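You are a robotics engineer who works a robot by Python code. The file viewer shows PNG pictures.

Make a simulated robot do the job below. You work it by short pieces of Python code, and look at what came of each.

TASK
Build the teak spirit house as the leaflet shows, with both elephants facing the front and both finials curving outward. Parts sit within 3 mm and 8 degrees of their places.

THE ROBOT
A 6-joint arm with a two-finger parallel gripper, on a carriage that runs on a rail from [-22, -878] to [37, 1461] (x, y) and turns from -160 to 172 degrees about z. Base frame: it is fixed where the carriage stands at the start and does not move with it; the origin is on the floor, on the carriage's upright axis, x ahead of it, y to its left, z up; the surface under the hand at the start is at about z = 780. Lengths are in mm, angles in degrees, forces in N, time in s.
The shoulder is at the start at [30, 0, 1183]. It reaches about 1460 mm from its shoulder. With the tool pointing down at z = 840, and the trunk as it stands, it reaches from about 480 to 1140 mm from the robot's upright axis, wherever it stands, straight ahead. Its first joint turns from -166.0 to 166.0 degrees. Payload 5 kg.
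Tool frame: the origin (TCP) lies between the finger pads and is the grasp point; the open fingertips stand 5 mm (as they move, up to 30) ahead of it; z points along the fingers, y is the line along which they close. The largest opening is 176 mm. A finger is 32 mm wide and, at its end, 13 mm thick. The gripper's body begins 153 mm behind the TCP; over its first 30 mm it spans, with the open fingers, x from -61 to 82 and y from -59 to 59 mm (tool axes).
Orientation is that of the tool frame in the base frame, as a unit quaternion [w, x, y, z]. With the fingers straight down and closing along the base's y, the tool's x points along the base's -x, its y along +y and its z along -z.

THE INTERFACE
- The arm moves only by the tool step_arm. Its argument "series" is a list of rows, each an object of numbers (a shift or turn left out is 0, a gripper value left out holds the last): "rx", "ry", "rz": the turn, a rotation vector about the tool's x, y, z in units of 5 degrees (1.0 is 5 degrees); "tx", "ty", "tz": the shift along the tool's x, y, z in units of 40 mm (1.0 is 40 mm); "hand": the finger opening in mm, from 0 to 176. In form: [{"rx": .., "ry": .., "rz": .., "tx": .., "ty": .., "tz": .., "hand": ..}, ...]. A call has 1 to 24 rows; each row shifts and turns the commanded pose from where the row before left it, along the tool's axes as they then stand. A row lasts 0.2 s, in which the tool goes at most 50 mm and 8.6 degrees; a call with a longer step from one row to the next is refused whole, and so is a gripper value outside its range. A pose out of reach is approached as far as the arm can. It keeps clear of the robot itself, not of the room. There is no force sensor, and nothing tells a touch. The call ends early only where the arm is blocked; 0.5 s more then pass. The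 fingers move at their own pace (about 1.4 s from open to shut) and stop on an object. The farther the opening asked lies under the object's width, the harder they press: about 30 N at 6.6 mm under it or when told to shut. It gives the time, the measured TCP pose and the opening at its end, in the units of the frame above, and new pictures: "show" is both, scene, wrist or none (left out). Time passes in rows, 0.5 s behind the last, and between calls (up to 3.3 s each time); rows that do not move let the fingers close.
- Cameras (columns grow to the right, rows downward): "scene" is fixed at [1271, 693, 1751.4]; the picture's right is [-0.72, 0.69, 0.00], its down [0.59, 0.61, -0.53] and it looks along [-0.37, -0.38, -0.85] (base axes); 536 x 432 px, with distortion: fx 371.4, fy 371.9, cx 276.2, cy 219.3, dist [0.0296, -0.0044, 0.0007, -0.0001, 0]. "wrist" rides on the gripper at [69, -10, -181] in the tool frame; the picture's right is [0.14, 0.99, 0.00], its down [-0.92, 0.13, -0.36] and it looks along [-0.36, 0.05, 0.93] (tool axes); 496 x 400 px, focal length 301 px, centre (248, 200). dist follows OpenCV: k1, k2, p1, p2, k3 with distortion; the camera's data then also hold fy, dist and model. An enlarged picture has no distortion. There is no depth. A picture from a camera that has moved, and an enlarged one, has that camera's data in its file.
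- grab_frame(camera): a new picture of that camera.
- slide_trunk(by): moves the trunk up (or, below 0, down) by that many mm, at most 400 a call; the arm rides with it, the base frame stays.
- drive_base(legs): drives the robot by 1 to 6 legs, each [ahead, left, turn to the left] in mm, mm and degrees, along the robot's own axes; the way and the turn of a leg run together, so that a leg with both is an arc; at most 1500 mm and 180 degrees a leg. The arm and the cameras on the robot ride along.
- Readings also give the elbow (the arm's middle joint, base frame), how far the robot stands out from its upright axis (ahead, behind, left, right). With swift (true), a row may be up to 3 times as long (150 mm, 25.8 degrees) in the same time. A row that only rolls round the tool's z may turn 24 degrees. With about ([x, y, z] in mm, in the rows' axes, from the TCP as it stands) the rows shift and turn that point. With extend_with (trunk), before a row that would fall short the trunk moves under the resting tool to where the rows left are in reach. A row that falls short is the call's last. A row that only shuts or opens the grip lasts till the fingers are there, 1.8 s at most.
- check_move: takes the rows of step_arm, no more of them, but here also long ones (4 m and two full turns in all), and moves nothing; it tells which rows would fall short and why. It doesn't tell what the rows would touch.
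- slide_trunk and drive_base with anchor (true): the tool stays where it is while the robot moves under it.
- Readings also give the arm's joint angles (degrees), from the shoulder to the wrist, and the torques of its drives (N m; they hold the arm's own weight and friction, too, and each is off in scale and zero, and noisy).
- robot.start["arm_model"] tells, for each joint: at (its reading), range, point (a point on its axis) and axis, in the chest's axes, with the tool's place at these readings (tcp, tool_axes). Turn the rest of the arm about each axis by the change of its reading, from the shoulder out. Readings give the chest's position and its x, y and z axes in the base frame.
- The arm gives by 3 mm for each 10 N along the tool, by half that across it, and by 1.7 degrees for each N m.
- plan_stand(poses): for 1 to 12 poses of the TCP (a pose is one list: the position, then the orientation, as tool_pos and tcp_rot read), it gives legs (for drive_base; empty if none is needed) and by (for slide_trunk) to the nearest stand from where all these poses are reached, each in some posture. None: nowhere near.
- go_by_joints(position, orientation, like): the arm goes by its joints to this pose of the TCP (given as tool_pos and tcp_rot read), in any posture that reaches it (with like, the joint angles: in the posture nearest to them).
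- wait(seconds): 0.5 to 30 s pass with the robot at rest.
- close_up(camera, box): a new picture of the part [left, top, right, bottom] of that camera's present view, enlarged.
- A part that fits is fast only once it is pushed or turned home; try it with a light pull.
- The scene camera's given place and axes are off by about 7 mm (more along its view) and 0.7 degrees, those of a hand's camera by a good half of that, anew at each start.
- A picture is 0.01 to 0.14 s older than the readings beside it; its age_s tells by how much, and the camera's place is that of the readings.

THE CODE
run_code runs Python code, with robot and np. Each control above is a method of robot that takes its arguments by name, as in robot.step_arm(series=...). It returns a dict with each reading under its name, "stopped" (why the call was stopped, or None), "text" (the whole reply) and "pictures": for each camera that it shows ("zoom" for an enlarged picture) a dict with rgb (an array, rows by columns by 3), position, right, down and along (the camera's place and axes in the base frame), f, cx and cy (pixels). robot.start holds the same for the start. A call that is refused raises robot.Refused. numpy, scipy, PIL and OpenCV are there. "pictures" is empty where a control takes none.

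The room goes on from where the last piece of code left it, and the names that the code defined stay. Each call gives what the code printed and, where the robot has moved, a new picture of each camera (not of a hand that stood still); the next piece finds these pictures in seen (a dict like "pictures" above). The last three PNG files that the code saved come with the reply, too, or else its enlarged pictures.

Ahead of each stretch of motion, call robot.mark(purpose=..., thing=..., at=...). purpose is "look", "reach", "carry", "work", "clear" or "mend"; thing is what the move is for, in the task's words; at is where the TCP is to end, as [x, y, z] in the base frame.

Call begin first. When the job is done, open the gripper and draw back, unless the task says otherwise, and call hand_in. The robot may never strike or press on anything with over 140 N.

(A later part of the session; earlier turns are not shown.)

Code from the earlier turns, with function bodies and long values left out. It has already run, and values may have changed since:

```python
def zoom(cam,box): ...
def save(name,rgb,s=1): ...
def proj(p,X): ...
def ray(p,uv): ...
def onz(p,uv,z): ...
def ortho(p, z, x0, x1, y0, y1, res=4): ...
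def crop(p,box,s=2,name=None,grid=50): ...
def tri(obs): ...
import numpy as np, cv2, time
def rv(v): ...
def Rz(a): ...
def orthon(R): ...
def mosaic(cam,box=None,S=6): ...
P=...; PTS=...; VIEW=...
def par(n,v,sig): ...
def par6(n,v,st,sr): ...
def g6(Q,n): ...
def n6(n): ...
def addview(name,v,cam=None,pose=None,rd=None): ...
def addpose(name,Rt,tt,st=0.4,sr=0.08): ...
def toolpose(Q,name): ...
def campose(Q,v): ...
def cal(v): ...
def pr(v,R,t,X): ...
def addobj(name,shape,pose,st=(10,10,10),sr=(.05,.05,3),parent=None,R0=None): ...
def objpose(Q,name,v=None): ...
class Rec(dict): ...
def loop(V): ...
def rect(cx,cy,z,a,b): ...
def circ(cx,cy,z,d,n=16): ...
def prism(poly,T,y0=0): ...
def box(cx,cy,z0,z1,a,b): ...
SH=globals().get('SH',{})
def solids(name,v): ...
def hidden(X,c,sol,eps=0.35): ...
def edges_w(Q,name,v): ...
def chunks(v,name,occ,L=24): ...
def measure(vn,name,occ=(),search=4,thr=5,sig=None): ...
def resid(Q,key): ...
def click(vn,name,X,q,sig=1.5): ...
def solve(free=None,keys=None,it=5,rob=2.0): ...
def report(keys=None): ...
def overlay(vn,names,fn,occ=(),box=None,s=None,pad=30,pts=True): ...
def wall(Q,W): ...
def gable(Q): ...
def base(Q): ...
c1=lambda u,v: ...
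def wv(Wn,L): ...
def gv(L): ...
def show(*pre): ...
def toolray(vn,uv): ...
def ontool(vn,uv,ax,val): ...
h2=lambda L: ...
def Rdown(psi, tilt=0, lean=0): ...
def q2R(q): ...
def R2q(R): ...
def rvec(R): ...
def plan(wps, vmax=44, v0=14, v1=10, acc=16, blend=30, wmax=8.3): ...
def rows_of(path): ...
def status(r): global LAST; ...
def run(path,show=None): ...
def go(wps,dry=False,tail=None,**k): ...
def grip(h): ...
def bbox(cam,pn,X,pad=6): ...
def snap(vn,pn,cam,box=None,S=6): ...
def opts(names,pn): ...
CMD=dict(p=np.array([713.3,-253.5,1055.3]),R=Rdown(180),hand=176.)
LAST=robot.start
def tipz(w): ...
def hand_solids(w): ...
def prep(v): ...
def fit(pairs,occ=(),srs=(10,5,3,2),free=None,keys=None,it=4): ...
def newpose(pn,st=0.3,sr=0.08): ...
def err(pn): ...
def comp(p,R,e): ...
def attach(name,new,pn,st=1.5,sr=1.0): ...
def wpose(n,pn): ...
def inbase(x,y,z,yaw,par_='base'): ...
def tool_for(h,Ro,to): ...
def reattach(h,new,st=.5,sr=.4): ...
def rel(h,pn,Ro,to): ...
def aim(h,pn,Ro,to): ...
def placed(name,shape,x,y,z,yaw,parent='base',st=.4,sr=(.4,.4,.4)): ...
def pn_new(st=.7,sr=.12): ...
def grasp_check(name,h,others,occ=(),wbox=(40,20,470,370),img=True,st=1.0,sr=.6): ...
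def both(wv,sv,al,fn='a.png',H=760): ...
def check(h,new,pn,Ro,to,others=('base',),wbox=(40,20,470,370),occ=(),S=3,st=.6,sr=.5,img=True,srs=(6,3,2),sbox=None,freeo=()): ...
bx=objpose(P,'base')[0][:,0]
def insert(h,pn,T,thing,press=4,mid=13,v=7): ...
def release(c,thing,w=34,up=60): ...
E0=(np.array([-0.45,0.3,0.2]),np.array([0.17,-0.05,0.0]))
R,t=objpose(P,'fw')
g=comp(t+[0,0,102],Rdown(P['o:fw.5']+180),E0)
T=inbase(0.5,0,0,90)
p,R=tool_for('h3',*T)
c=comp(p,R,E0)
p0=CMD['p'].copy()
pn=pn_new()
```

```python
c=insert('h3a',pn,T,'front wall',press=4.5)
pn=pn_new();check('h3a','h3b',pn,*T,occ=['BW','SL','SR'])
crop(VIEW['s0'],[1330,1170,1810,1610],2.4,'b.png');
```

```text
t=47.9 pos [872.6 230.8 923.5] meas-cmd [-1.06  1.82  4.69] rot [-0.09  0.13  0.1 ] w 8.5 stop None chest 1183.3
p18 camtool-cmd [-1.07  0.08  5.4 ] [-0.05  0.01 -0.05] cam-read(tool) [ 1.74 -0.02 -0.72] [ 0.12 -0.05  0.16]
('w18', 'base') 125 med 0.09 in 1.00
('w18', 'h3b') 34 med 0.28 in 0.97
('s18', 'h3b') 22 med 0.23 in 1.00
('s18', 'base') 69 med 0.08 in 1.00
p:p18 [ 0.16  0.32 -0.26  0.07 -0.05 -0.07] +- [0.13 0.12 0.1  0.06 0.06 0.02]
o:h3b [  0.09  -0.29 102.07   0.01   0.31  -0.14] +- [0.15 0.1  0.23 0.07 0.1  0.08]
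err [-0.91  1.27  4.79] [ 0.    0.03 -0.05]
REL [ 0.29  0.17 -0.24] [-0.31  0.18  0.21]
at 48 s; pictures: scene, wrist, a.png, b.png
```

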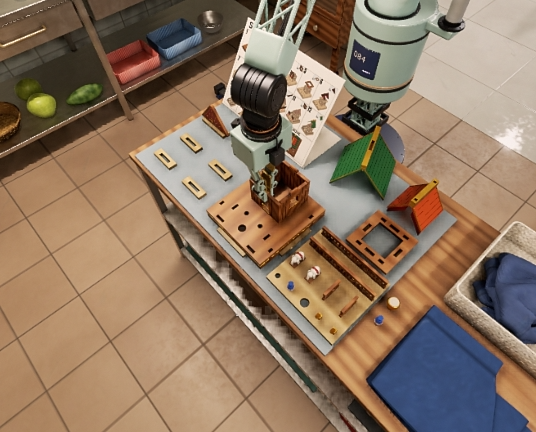

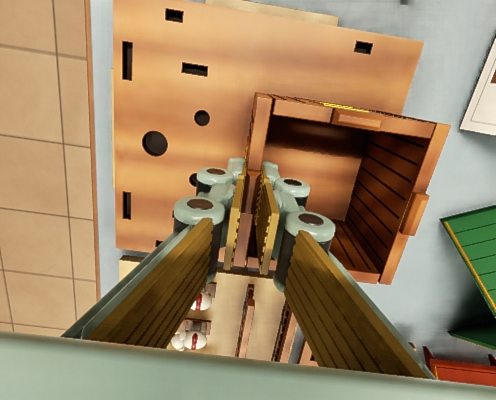

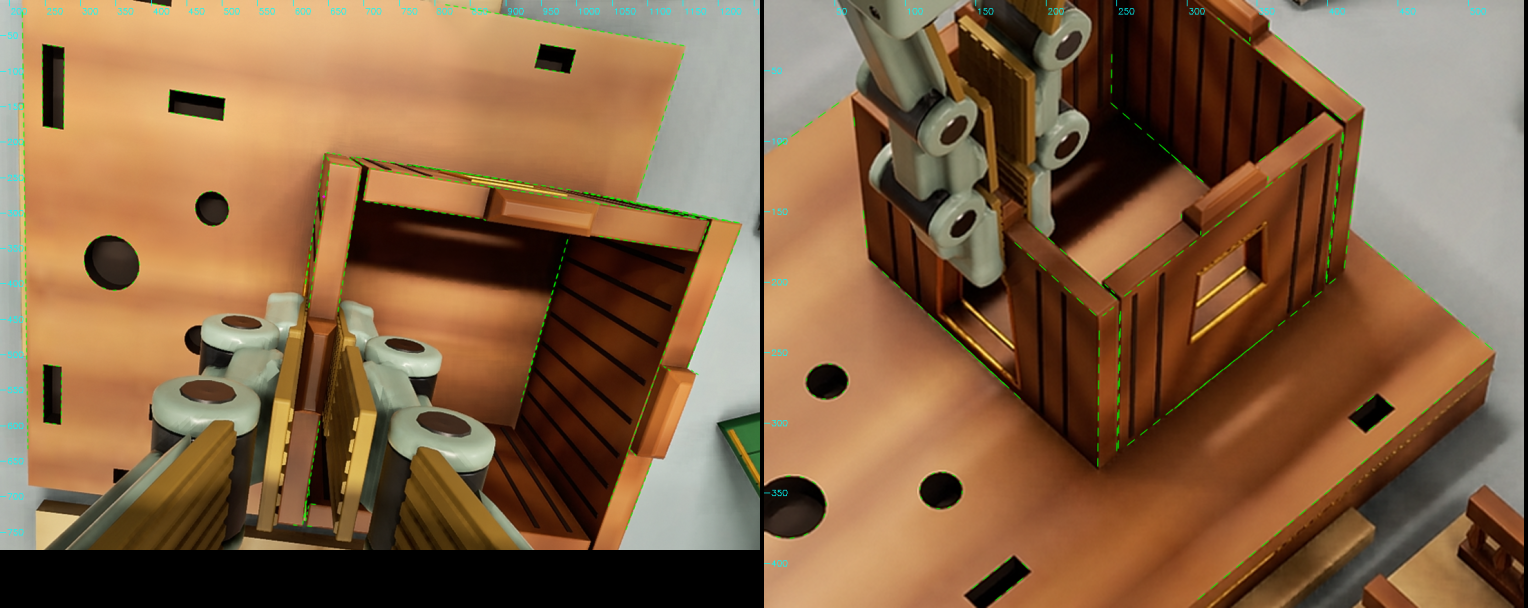

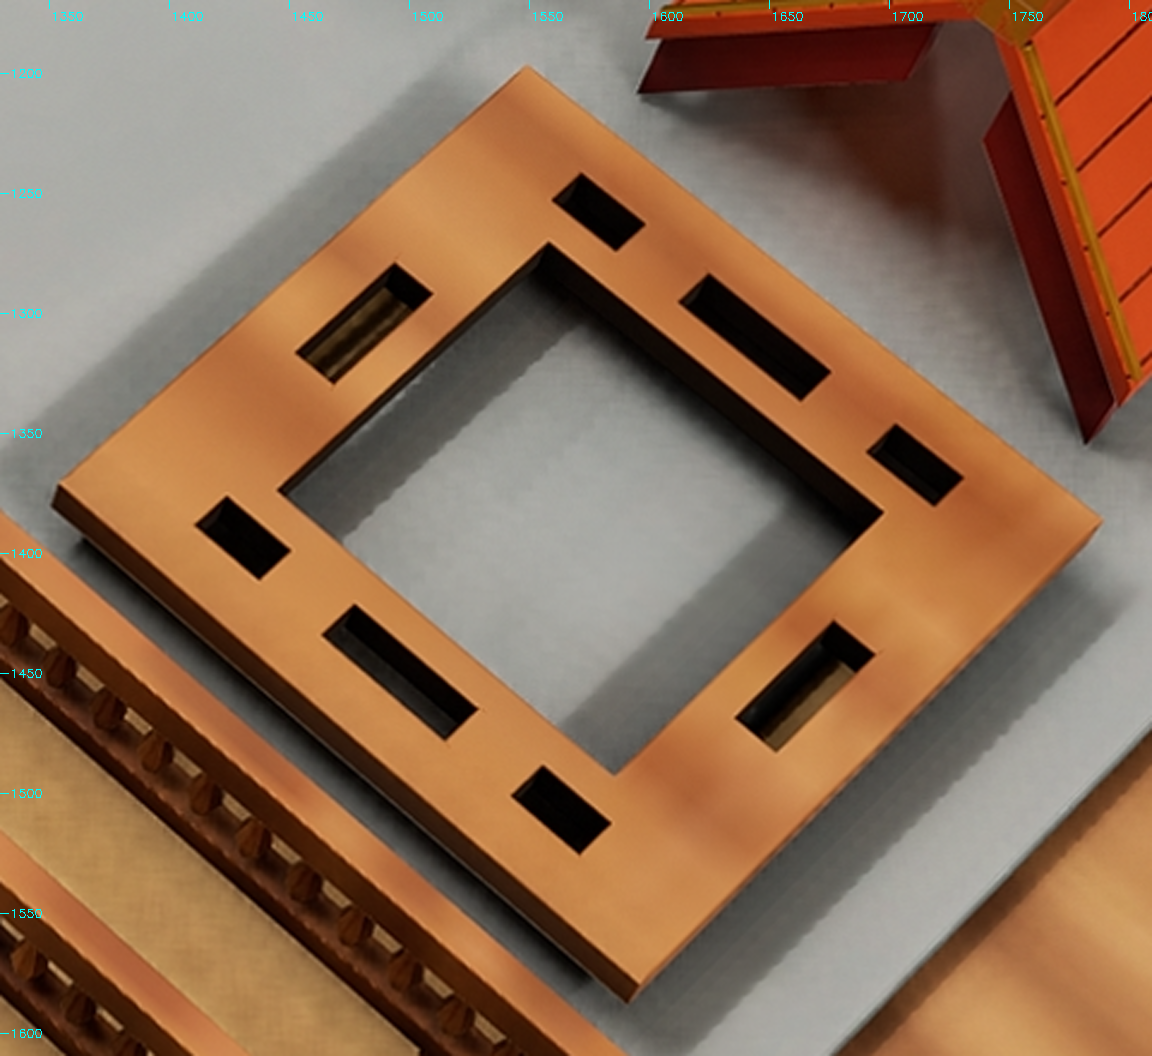

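```python
for n,v,sg in [('Lx',146,5),('Ly',146,5),('T',10,3),('ix',84,4),('iy',84,4),('s',55.5,0),('sl',30.6,1),('sw',9.6,1),('gy',40,2),('gl',16.6,2)]: par('r.'+n,v,sg)
def ring(Q):
    q=lambda n:Q['r.'+n];T=q('T')
    e,s=box(0,0,0,T,q('Lx'),q('Ly'));E=[e,rect(0,0,T,q('ix'),q('iy'))]
    for a in(-1,1):
        E+=[rect(a*q('s'),0,T,q('sw'),q('sl')),rect(0,a*q('s'),T,q('sl'),q('sw'))]+[rect(a*q('s'),b*q('gy'),T,q('sw'),q('gl')) for b in(-1,1)]
    bw=(q('Lx')-q('ix'))/2;S=[box(a*(q('ix')+bw)/2,0,0,T,bw,q('Ly'))[1] for a in(-1,1)]+[box(0,a*(q('iy')+bw)/2,0,T,q('Lx'),bw)[1] for a in(-1,1)]
    return np.concatenate(E),S
SH['ring']=ring
cc=lambda L:np.array(L)/2.4+[1330-.29,1170-.29]
X=onz(cal('s0'),cc([(527,66),(1103,521),(635,987),(59,484)]),808);print(X)
addobj('ring','ring',[*X.mean(0)[:2],798,0,0,-1.4])
click('s0','ring',lambda Q:[[a*Q['r.Lx']/2,b*Q['r.Ly']/2,Q['r.T']] for a,b in[(-1,-1),(-1,1),(1,1),(1,-1)]]+[[Q['r.Lx']/2,Q['r.Ly']/2,0],[0,-55.5,Q['r.T']],[0,55.5,Q['r.T']],[55.5,0,Q['r.T']],[-55.5,0,Q['r.T']]],cc([(527,66),(1103,521),(635,987),(59,484),(628,1003),(364,323),(805,686),(400,672),(755,337)]))
fr=lambda n:n.startswith(('r.','o:ring'))
solve(free=fr,keys=[('s0','ring','pt')]);PTS.pop(('s0','ring','pt'));show('r.','o:ring')
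ks=[('s0','ring'),('w11t','ring'),('w3','ring'),('w12','ring')]
fit(ks[:1],srs=(5,3),free=fr,keys=ks[:1]);show('r.','o:ring')
fit(ks,srs=(12,6,3,2),free=fr,keys=ks);show('r.','o:ring');report(ks)
both('w11t','s0',['ring'])
```

```text
[[623.23745993 458.48217532 808.        ]
 [627.37787793 604.36078863 808.        ]
 [774.08188198 600.36203149 808.        ]
 [769.26216313 454.76153804 808.        ]]
r.Lx=146.23 r.Ly=145.81 r.T=8.68 r.ix=84.00 r.iy=84.00 r.s=55.50 r.sl=30.60 r.sw=9.60 r.gy=40.00 r.gl=16.60
o:ring [698.55 529.6  799.86  -0.     0.    -1.55] +- [3.01 0.83 5.11 0.05 0.05 0.18]
r.Lx=146.06 r.Ly=145.72 r.T=10.36 r.ix=84.93 r.iy=85.19 r.s=55.50 r.sl=31.18 r.sw=10.05 r.gy=40.01 r.gl=16.80
o:ring [698.98 529.56 799.23  -0.02   0.    -1.49] +- [0.53 0.15 0.95 0.05 0.05 0.05]
r.Lx=145.34 r.Ly=145.67 r.T=10.35 r.ix=85.83 r.iy=84.92 r.s=55.50 r.sl=31.09 r.sw=10.04 r.gy=39.88 r.gl=16.74
o:ring [699.06 529.7  799.59  -0.05  -0.01  -1.51] +- [0.04 0.04 0.15 0.04 0.04 0.04]
('s0', 'ring') 148 med 0.38 in 1.00
('w11t', 'ring') 139 med 0.44 in 0.92
('w3', 'ring') 34 med 0.38 in 1.00
('w12', 'ring') 37 med 0.24 in 1.00
at 48 s; pictures: a.png
```

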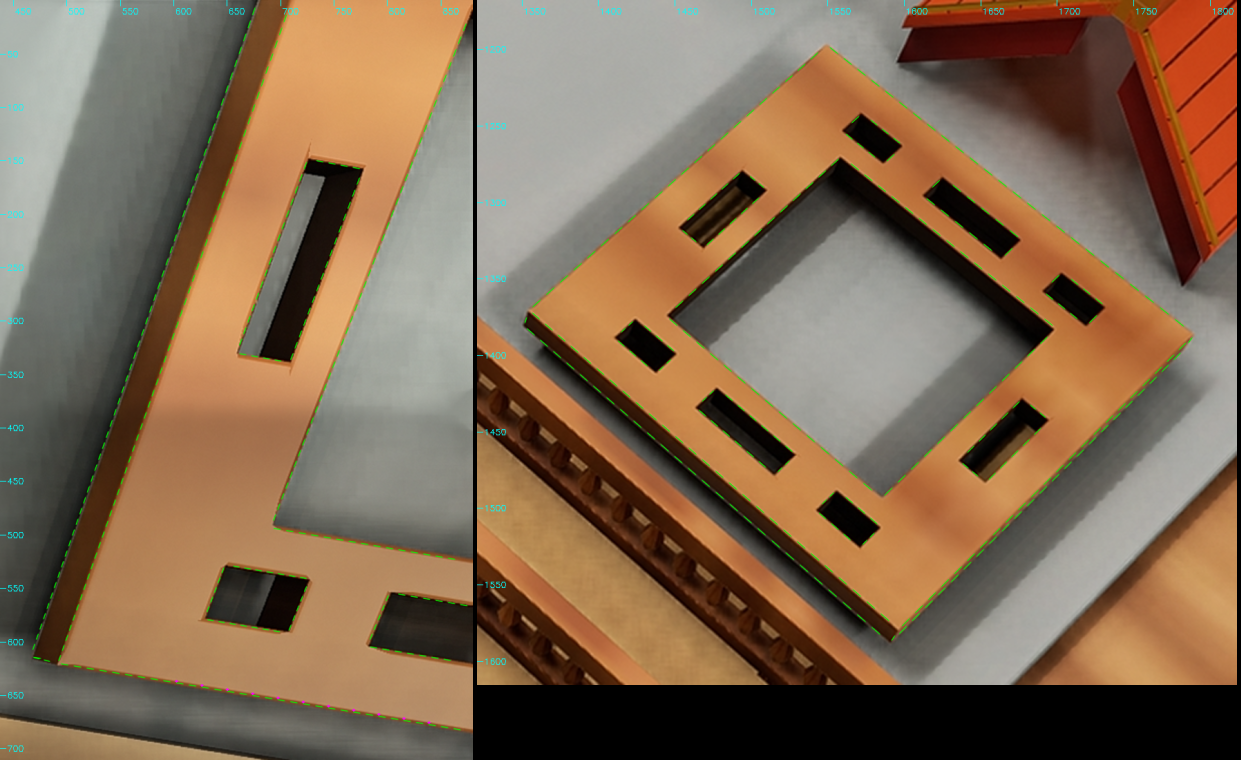

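```python
def tipz(w): return 30-100*(1-np.sqrt(1-((w/2+16.5-39)/100)**2))
release(c,'front wall');placed('FW','wb',0.5,0,0,90)
E0=(np.array([-0.6,0.5,0.2]),np.array([0.17,0.0,-0.05]))
R,t=objpose(P,'ring');g=comp(t+[0,0,10],Rdown(P['o:ring.5']+180),E0);p0=CMD['p'].copy()
robot.mark(purpose='reach',thing='ceiling frame',at=list(g['p']))
go([dict(p=p0+[0,0,75],b=22,v=30),dict(p=(p0+g['p'])/2*[1,1,0]+[0,0,995],R=Rdown(223),b=80,hand=168),dict(p=g['p']+[0,0,110],R=g['R'],b=50),dict(p=g['p'],v=26)])
pn=pn_new();wv,sv='w'+pn[1:],'s'+pn[1:]
prep(snap(wv,pn,'wrist',[0,0,496,370],3));prep(snap(sv,pn,'scene',bbox('scene',pn,opts(['ring'],pn),14)))
ks=[(wv,'ring'),(sv,'ring')];fit(ks[:1],srs=(8,4,2),free=lambda n:n.startswith('p:'+pn),keys=ks[:1]);print(err(pn),toolpose(P,pn)[1]-t)
save('a.png',VIEW[wv]['rgb'],.8);save('b.png',VIEW[sv]['rgb'],1.4)
```

```text
t=48.8 pos [874.3 230.5 923.3] meas-cmd [0.64 1.52 1.49] rot [-0.09 -0.19 -0.06] w 34.5 stop None chest 1183.2
t=53.3 pos [698.8 531.2 810.4] meas-cmd [-0.86  2.    1.01] rot [-0.17  0.23 -0.14] w 168.4 stop None chest 1183.2
p19 camtool-cmd [-0.13  0.72  2.14] [-0.22  0.1  -0.05] cam-read(tool) [-0.76 -1.27 -1.13] [ 0.05 -0.14 -0.09]
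(array([-0.43477397,  2.484547  ,  1.44494666]), array([-0.22084742,  0.05861294, -0.08771955])) [ 0.16522603  1.984547   11.24494666]
at 53 s; pictures: scene, wrist, a.png, b.png
```

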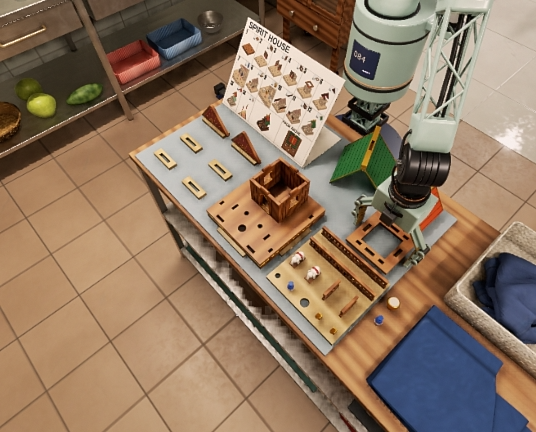

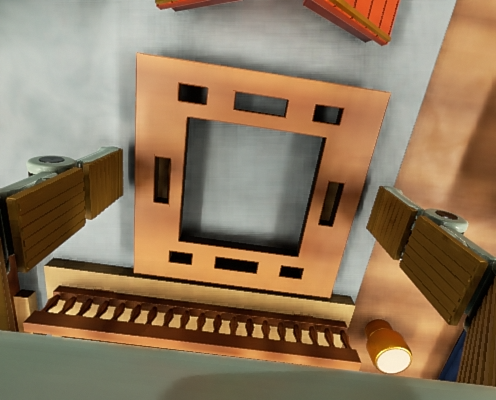

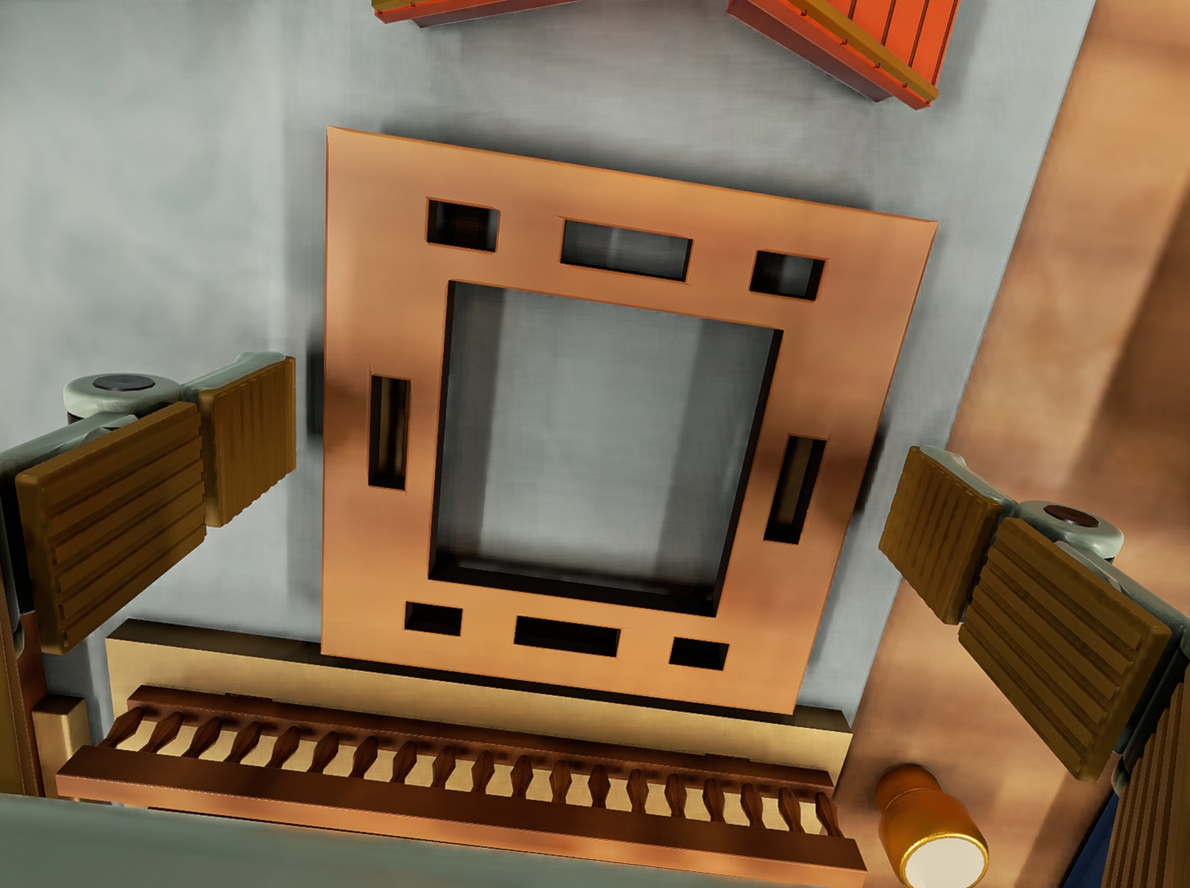

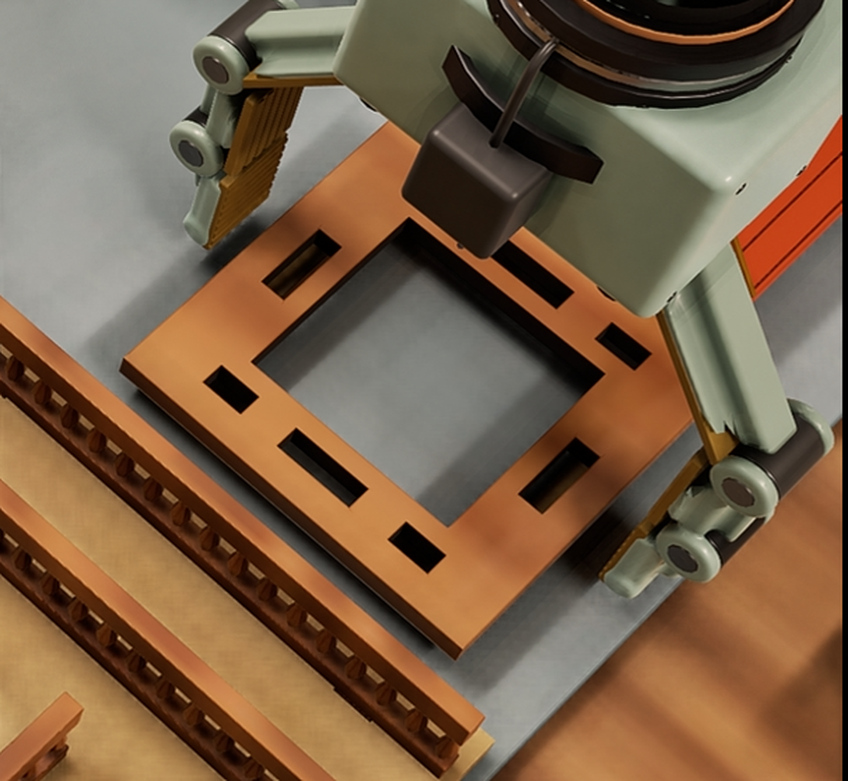

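```python
fit(ks,srs=(4,2),free=lambda n:n.startswith(('p:'+pn,'r.','o:ring')),keys=ks+[('s0','ring'),('w11t','ring'),('w3','ring'),('w12','ring')])
solve(it=4);show('scene','wrist','r.','o:ring','o:base','p:'+pn)
R,t=objpose(P,'ring');g=comp(t+[0,0,10],Rdown(P['o:ring.5']+180),err(pn))
run([(g['p'],g['R'],160),(g['p'],g['R'],0)])
pn=pn_new();wv,sv='w'+pn[1:],'s'+pn[1:]
attach('ring','h4',pn,1.5,.6)
prep(snap(wv,pn,'wrist',[60,20,450,340],3));prep(snap(sv,pn,'scene',bbox('scene',pn,opts(['ring'],pn),14)))
ks=[(wv,'h4'),(sv,'h4')];fit(ks,srs=(8,4,2),free=lambda n:n.startswith(('p:'+pn,'o:h4')),keys=ks);report(ks);show('o:h4');print(err(pn),wpose('h4',pn))
both(wv,sv,['h4'])
```

```text
scene [ -4.79 -12.04  -6.59  -0.63   0.18   0.34] +- [0.56 0.55 0.47 0.03 0.03 0.03]
wrist [-3.24 -0.08 -1.27  0.03 -0.3  -0.43] +- [0.18 0.14 0.21 0.03 0.03 0.03]
r.Lx=145.81 r.Ly=145.82 r.T=10.31 r.ix=85.06 r.iy=85.01 r.s=55.50 r.sl=31.12 r.sw=9.99 r.gy=39.98 r.gl=16.73
o:ring [698.77 529.33 799.53  -0.01   0.02  -1.45] +- [0.29 0.2  0.34 0.04 0.04 0.04]
o:base [871.39 229.89 821.73  -0.     0.02  -1.42] +- [0.18 0.19 0.26 0.03 0.03 0.03]
p:p19 [-0.23  0.74  0.17  0.01 -0.02  0.07] +- [0.3  0.2  0.26 0.08 0.07 0.04]
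t=54.4 pos [698.9 528.5 808.7] meas-cmd [-0.59  1.27  0.91] rot [ 0.5  -0.09 -0.06] w 145.8 stop None chest 1183.2
p20 camtool-cmd [0.24 1.46 2.43] [ 0.45 -0.04 -0.15] cam-read(tool) [-0.83  0.23 -1.52] [0.05 0.05 0.09]
('w20', 'h4') 275 med 0.33 in 1.00
('s20', 'h4') 90 med 0.18 in 1.00
o:h4 [ 0.57 -0.15 10.28  0.05 -0.06 -0.06] +- [0.03 0.02 0.07 0.08 0.07 0.02]
(array([-0.55000338,  1.16095901,  2.02297524]), array([ 0.50761387, -0.01670967, -0.03368916])) (array([698.4 , 528.38, 799.54]), array([0.07, 0.01]), np.float64(-1.43))
at 54 s; pictures: scene, wrist, a.png
```

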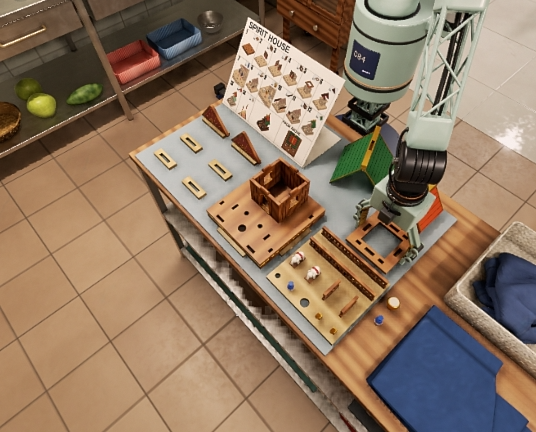

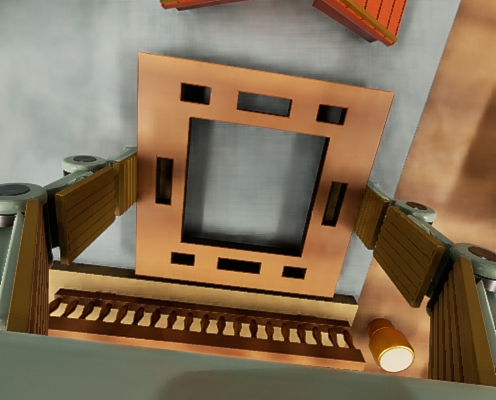

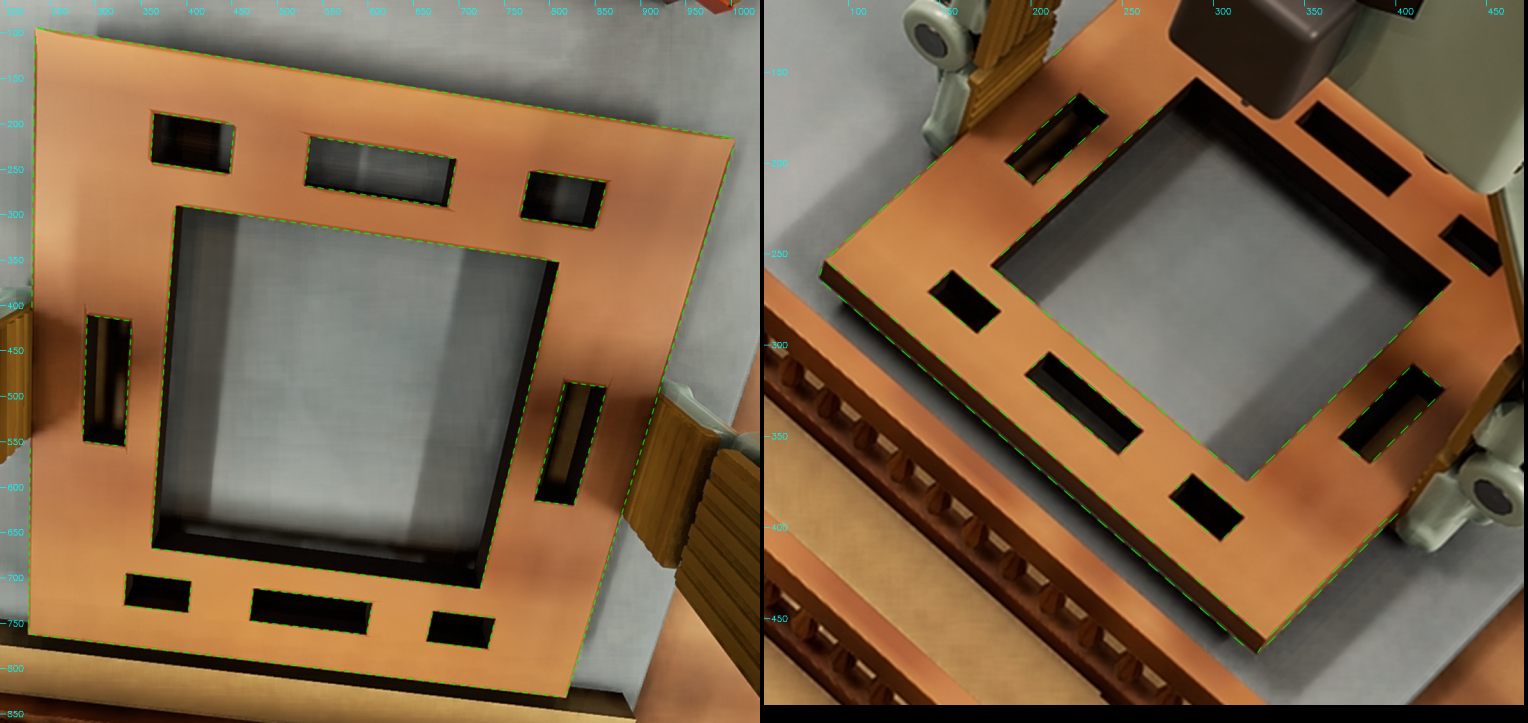

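```python
T=inbase(-55,0,95,0);p,R=tool_for('h4',*T);c=comp(p,R,E0);p0=CMD['p'].copy();print(c['p'])
robot.mark(purpose='carry',thing='ceiling frame',at=list(p))
go([dict(p=p0+[0,0,20],v=16,b=0),dict(p=p0+[8,-10,165],b=65),dict(p=c['p']+[0,0,50],R=c['R'],b=25),dict(p=c['p']+[0,0,18],v=20)])
pn=pn_new();check('h4','h4a',pn,*T,freeo=['BW','SL','SR','FW'],wbox=(0,0,496,370),st=.5,sr=1)
save('b.png',VIEW['w'+pn[1:]]['rgb'][100:950,300:1250])
```

```text
[817.58682528 230.7843639  926.83020349]
t=57.8 pos [816.9 233.9 945.3] meas-cmd [-0.69  3.12  0.47] rot [0.13 0.26 0.02] w 145.8 stop None chest 1183.2
p21 camtool-cmd [0.71 1.06 0.76] [0.17 0.15 0.05] cam-read(tool) [-1.44 -2.02 -0.32] [-0.05 -0.1  -0.03]
('w21', 'base') 75 med 0.12 in 1.00
('w21', 'h4a') 304 med 0.36 in 0.98
('s21', 'h4a') 91 med 0.16 in 1.00
('s21', 'base') 72 med 0.08 in 1.00
('s21', 'BW') 8 med 0.34 in 1.00
('w21', 'SL') 1 med 0.49 in 1.00
('s21', 'SL') 6 med 0.13 in 1.00
('w21', 'SR') 3 med 0.14 in 1.00
('s21', 'SR') 7 med 0.57 in 1.00
('w21', 'FW') 19 med 0.06 in 1.00
('s21', 'FW') 22 med 0.16 in 1.00
p:p21 [-0.26  0.2  -0.43  0.02  0.02 -0.05] +- [0.09 0.1  0.17 0.04 0.05 0.03]
o:h4a [ 0.56 -0.14 10.37  0.08  0.01 -0.05] +- [0.03 0.02 0.06 0.07 0.06 0.02]
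o:BW [-110.51   -0.16    0.07   -0.03    0.15   89.95] +- [0.31 0.26 0.37 0.23 0.35 0.28]
o:SL [-54.79  55.54  -0.     0.03   0.13  -0.45] +- [0.3  0.26 0.4  0.34 0.32 0.16]
o:SR [-55.17 -55.14   0.27   0.2   -0.2    0.08] +- [0.31 0.15 0.35 0.17 0.32 0.25]
o:FW [ 0.67  0.19  0.   -0.16  0.02 90.13] +- [0.11 0.18 0.22 0.13 0.21 0.09]
err [-0.25  2.29  0.18] [ 0.17  0.22 -0.02]
REL [ 0.26  1.81 17.89] [0.03 0.29 0.04]
at 58 s; pictures: scene, wrist, a.png, b.png
```

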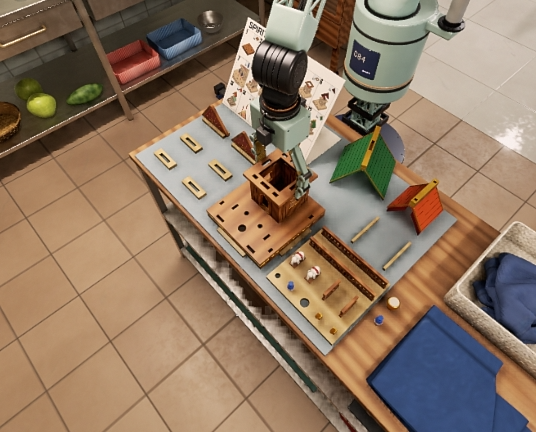

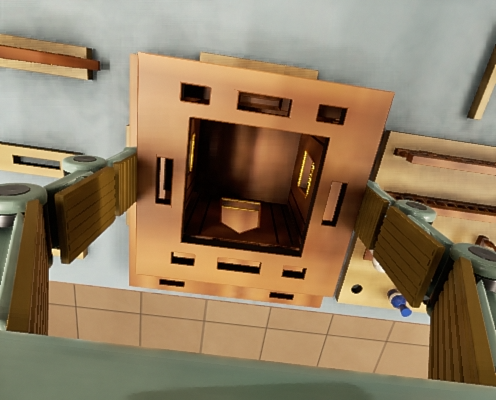

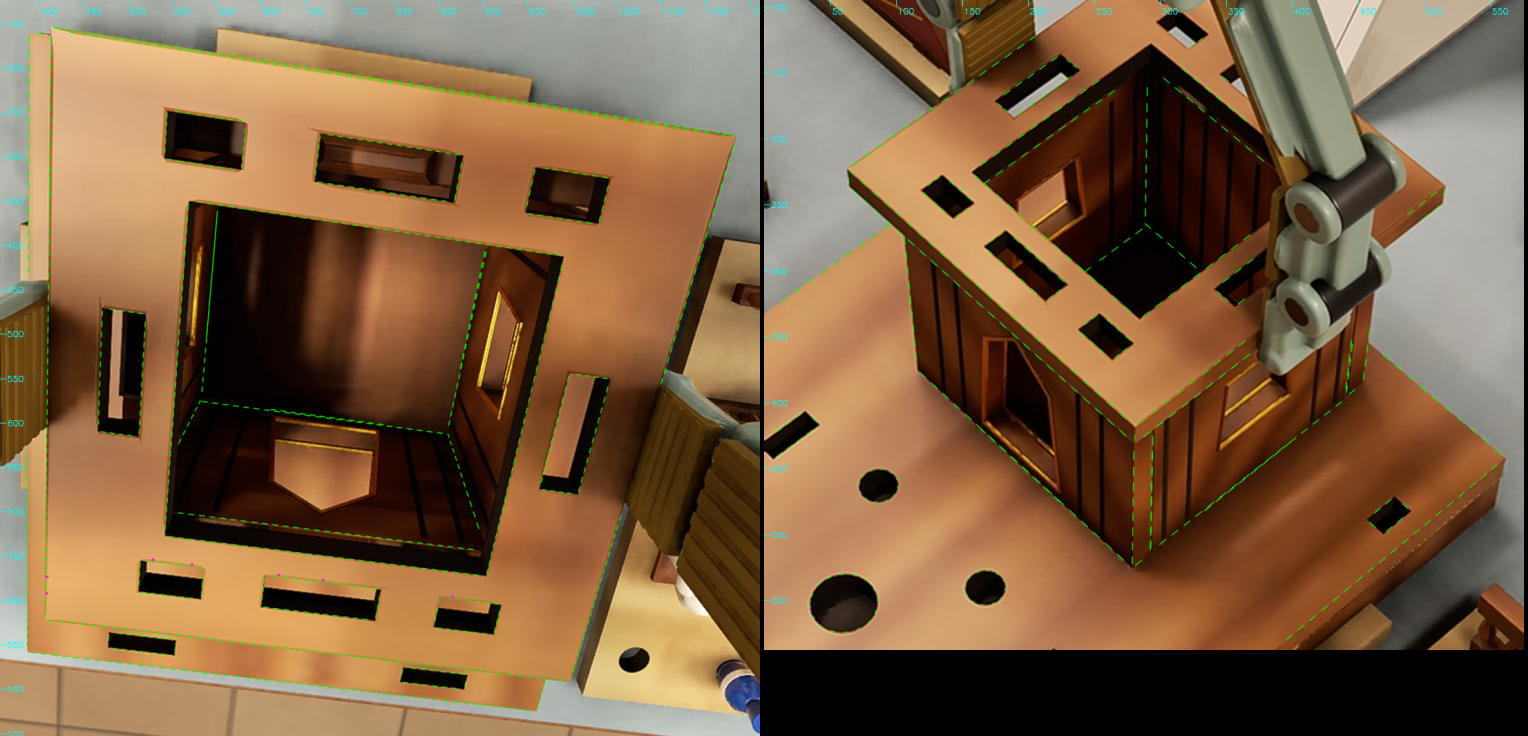

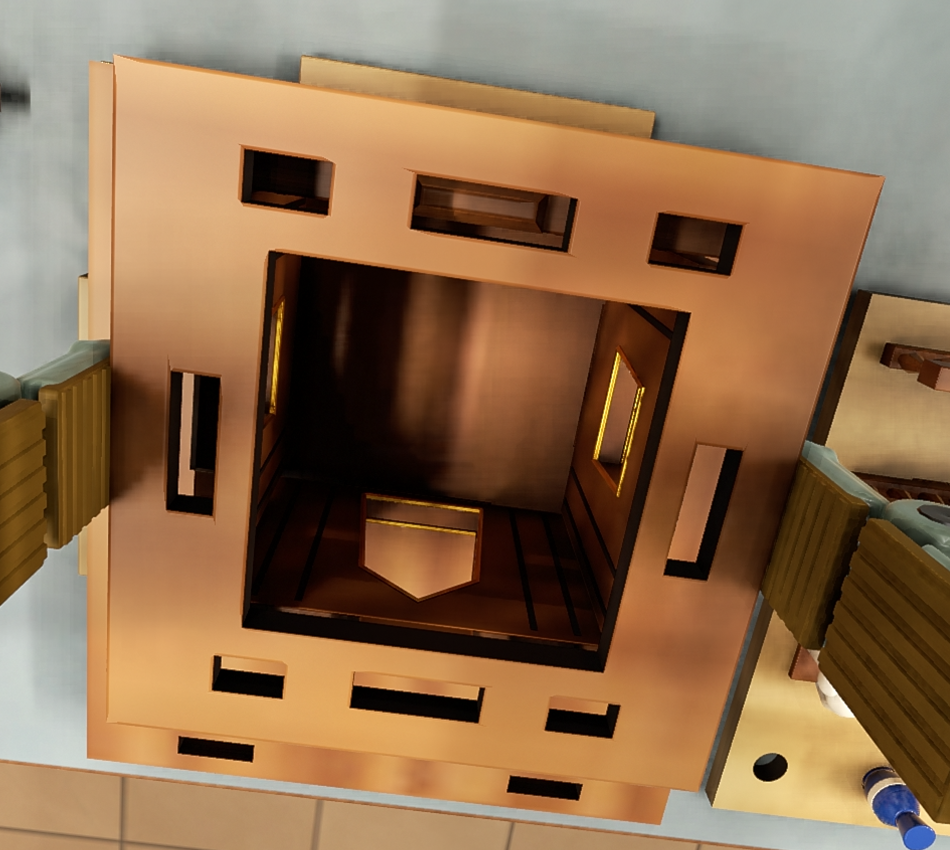

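```python
c=insert('h4a',pn,T,'ceiling frame',press=4,mid=12,v=5)
pn=pn_new();check('h4a','h4b',pn,*T,occ=['BW','SL','SR','FW'],wbox=(0,0,496,370),st=.8,sr=1)
save('b.png',VIEW['w'+pn[1:]]['rgb'][100:950,300:1250])
```

```text
t=59.0 pos [816.2 230.6 928. ] meas-cmd [-1.02  1.61  5.05] rot [0.15 0.08 0.17] w 145.8 stop None chest 1183.3
p22 camtool-cmd [0.59 0.07 4.76] [ 0.16  0.1  -0.11] cam-read(tool) [-1.64 -1.51  0.29] [-0.01  0.01  0.28]
('w22', 'base') 102 med 0.14 in 0.97
('w22', 'h4b') 305 med 0.34 in 0.93
('s22', 'h4b') 92 med 0.15 in 1.00
('s22', 'base') 39 med 0.07 in 1.00
p:p22 [ 0.18  0.51 -0.88  0.03  0.04 -0.05] +- [0.08 0.08 0.14 0.04 0.04 0.03]
o:h4b [ 0.56 -0.13 10.29  0.05  0.1  -0.05] +- [0.03 0.02 0.06 0.06 0.06 0.02]
err [-0.04  1.35  4.03] [ 0.18  0.13 -0.02]
REL [ 0.26 -0.93 -0.07] [-0.02  0.    0.01]
at 59 s; pictures: scene, wrist, a.png, b.png
```

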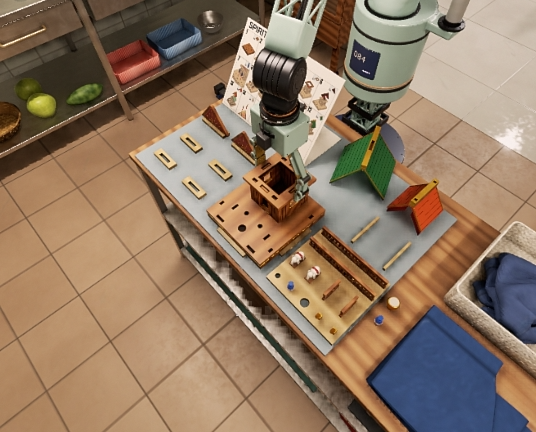

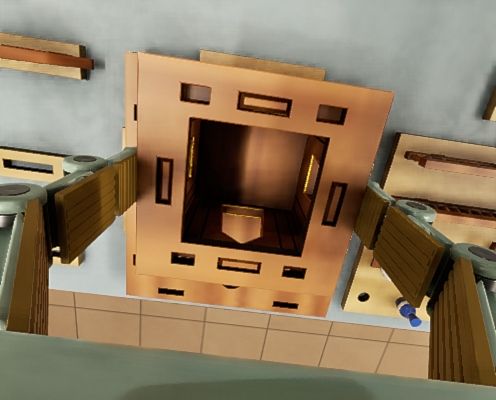

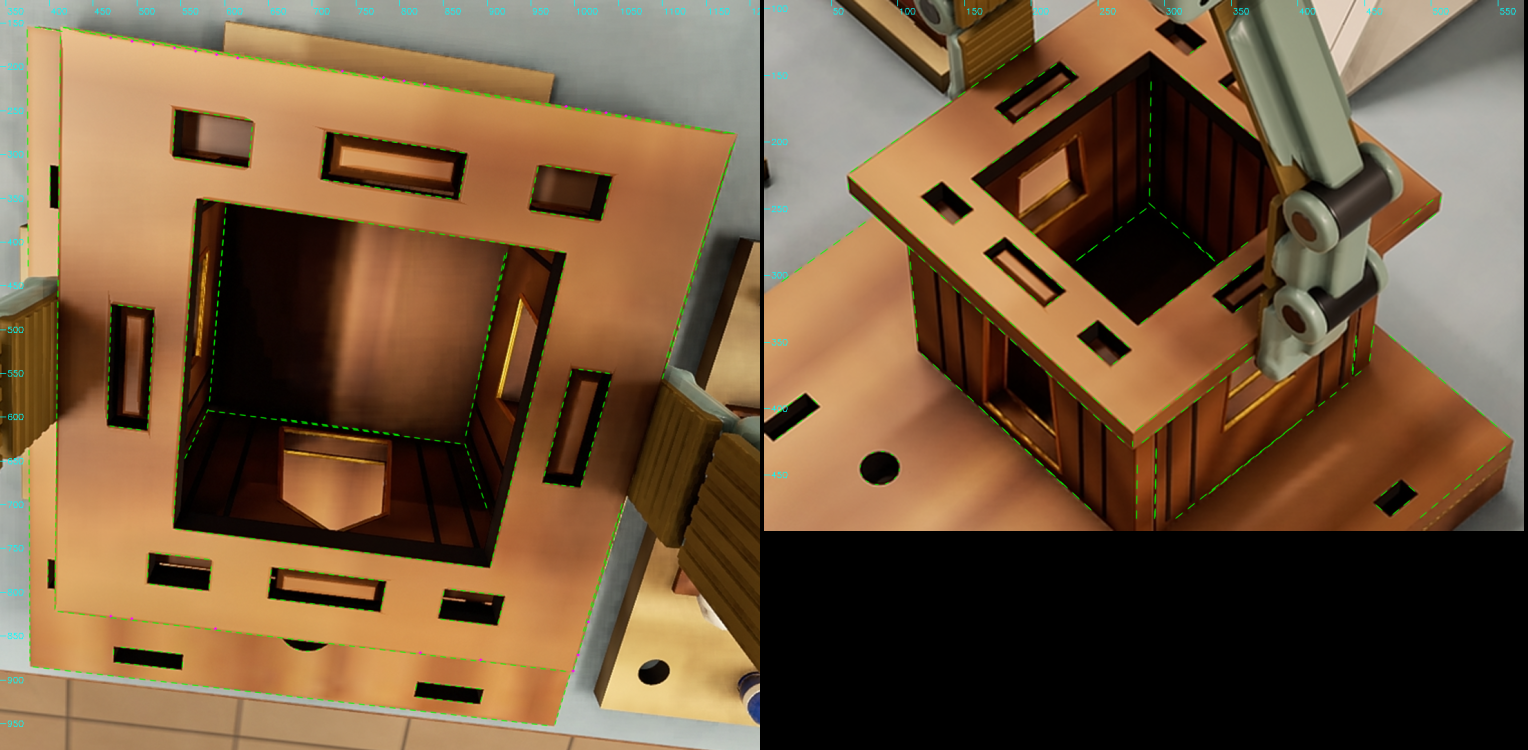

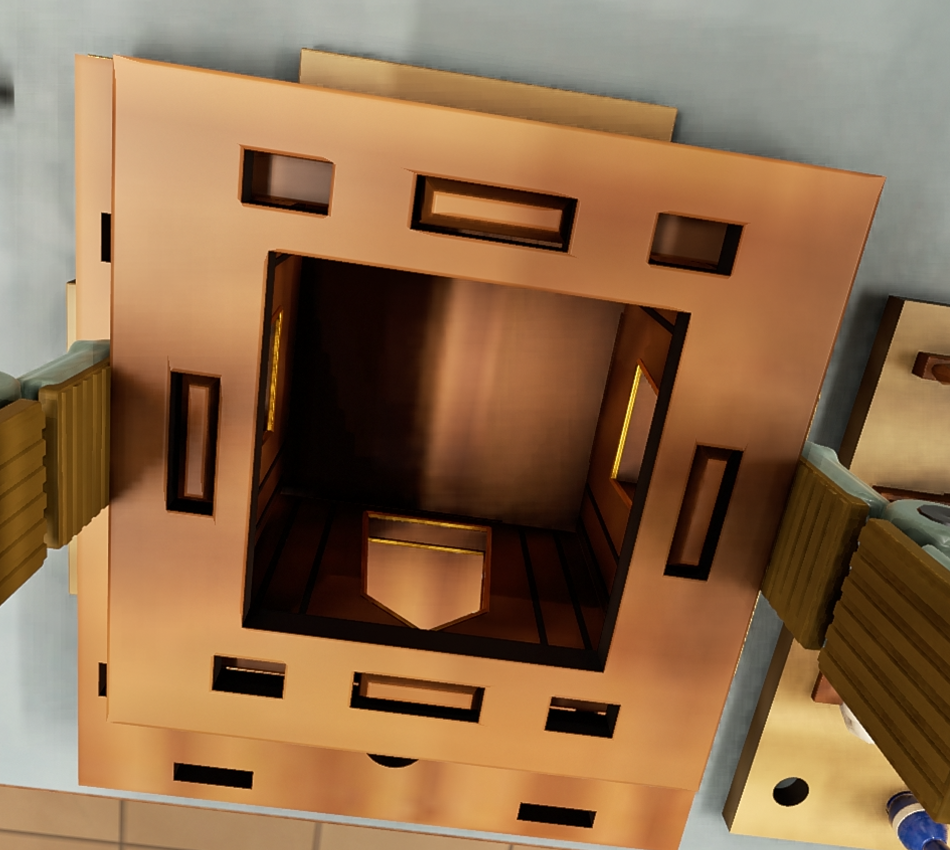

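```python
release(c,'ceiling frame',w=166);placed('RING','ring',-54.75,-0.9,95,0,st=.5,sr=(.2,.2,.4))
E0=(np.array([-0.6,0.6,0.2]),np.array([0.2,0.05,-0.08]))
R,t=objpose(P,'g2');g=comp(t+[0,0,88],Rdown(P['o:g2.5']+180),E0);p0=CMD['p'].copy()
robot.mark(purpose='reach',thing='gable',at=list(g['p']))
go([dict(p=p0+[0,0,62],b=20,v=30),dict(p=g['p']+[0,0,103],R=g['R'],b=35,hand=34),dict(p=g['p'],v=26)],tail=[0])
pn=grasp_check('g2','h5',['base','RING'],['BW','SL','SR','FW','g1'],img=True)
```

```text
t=59.9 pos [817.2 230.3 925.1] meas-cmd [-0.02  1.31 -0.35] rot [0.15 0.08 0.17] w 165.6 stop None chest 1183.2
t=64.8 pos [750.7   3.  889.6] meas-cmd [-0.49  0.83  1.78] rot [ 0.36  0.21 -0.14] w 9.0 stop None chest 1183.2
p23 camtool-cmd [-0.71  1.03  0.89] [ 0.36  0.22 -0.02] cam-read(tool) [-0.19  0.22  0.89] [-0.01  0.01 -0.12]
('w23', 'base') 14 med 0.12 in 1.00
('w23', 'h5') 44 med 0.56 in 0.91
('s23', 'h5') 30 med 0.25 in 0.97
p:p23 [ 0.13 -0.35 -0.39 -0.01  0.    0.05] +- [0.21 0.31 0.37 0.1  0.1  0.06]
o:h5 [-0.06 -0.38 88.47 -0.17 -0.06  0.05] +- [0.12 0.13 0.59 0.1  0.17 0.1 ]
err [-0.47  0.58  0.95] [ 0.35  0.22 -0.02]
(array([750.84,   3.03, 800.3 ]), array([-0.11, -0.06]), np.float64(88.65))
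at 65 s; pictures: scene, wrist, a.png
```

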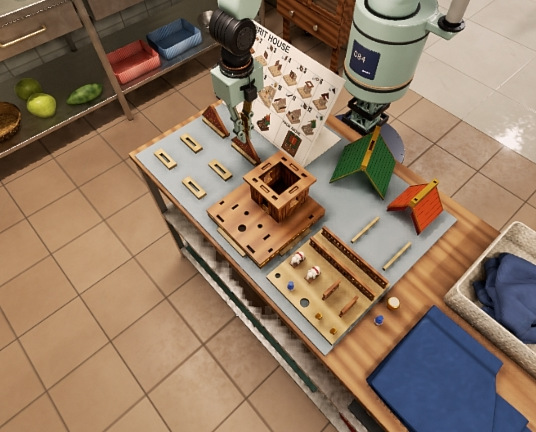

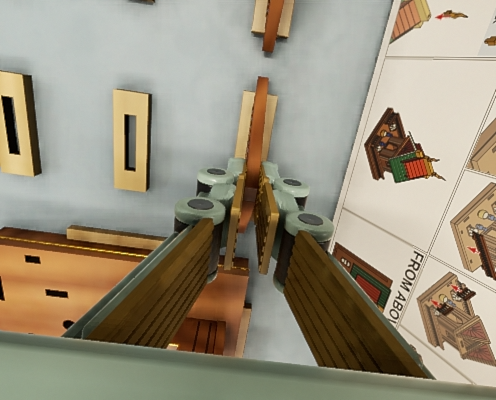

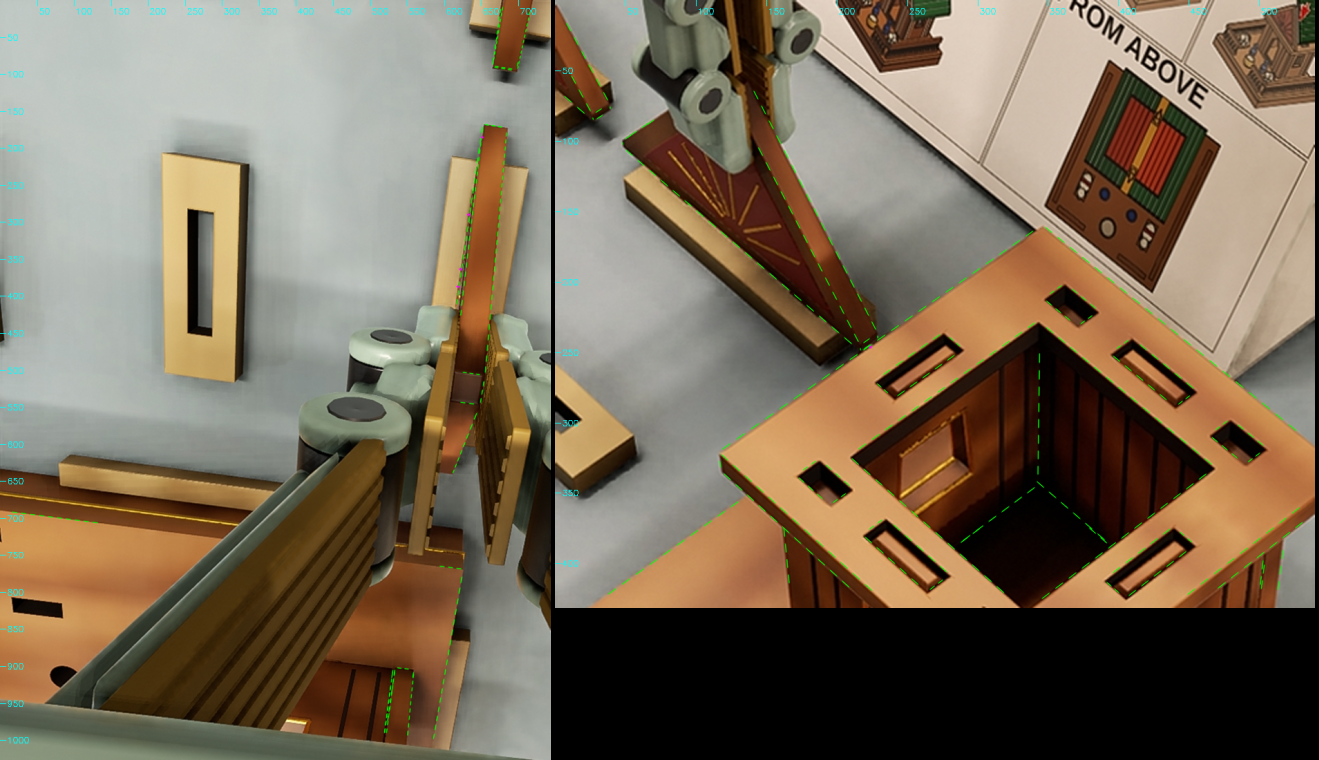

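```python
T=inbase(-55.5,0,10,90,'RING');p,R=tool_for('h5',*T);c=comp(p,R,E0);p0=CMD['p'].copy();print(c['p'])
robot.mark(purpose='carry',thing='gable',at=list(p))
go([dict(p=p0+[0,0,20],v=14,b=0),dict(p=p0+[0,8,172],b=55),dict(p=c['p']+[0,0,45],R=c['R'],b=22),dict(p=c['p']+[0,0,18],v=20)])
pn=pn_new();check('h5','h5a',pn,*T,freeo=['RING'],occ=['BW','SL','SR','FW'],wbox=(0,0,496,370),st=.6,sr=.6)
print(rel('h5a',pn,*inbase(-55.5,0,10,90,'RING')))
```

```text
[ 761.88216258  230.94569673 1015.0407487 ]
t=67.8 pos [ 760.   231.9 1031.9] meas-cmd [-1.88  0.95 -1.14] rot [-0.04  0.07 -0.04] w 9.0 stop None chest 1183.2
p24 camtool-cmd [-1.46  1.14  0.08] [ 0.01  0.05 -0.07] cam-read(tool) [-0.2  -0.41 -1.22] [ 0.01 -0.06  0.03]
('w24', 'base') 119 med 0.09 in 1.00
('w24', 'h5a') 44 med 0.33 in 0.95
('s24', 'h5a') 38 med 0.22 in 0.97
('s24', 'base') 39 med 0.07 in 1.00
('w24', 'RING') 137 med 0.50 in 0.99
('s24', 'RING') 136 med 0.18 in 1.00
p:p24 [ 0.86 -0.51 -0.32  0.05 -0.01  0.04] +- [0.19 0.17 0.25 0.04 0.05 0.03]
o:h5a [-0.14 -0.17 88.65 -0.01 -0.11  0.1 ] +- [0.11 0.1  0.27 0.09 0.12 0.09]
o:RING [-54.67  -0.29  94.68  -0.06   0.14  -0.01] +- [0.08 0.09 0.15 0.07 0.07 0.04]
err [-0.81  0.54 -0.85] [ 0.03  0.05 -0.02]
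REL [-0.42 -0.23 16.76] [-0.12  0.16  0.11]
(array([-0.53, -0.86, 16.94]), array([-0.06,  0.02,  0.12]))
at 68 s; pictures: scene, wrist, a.png
```

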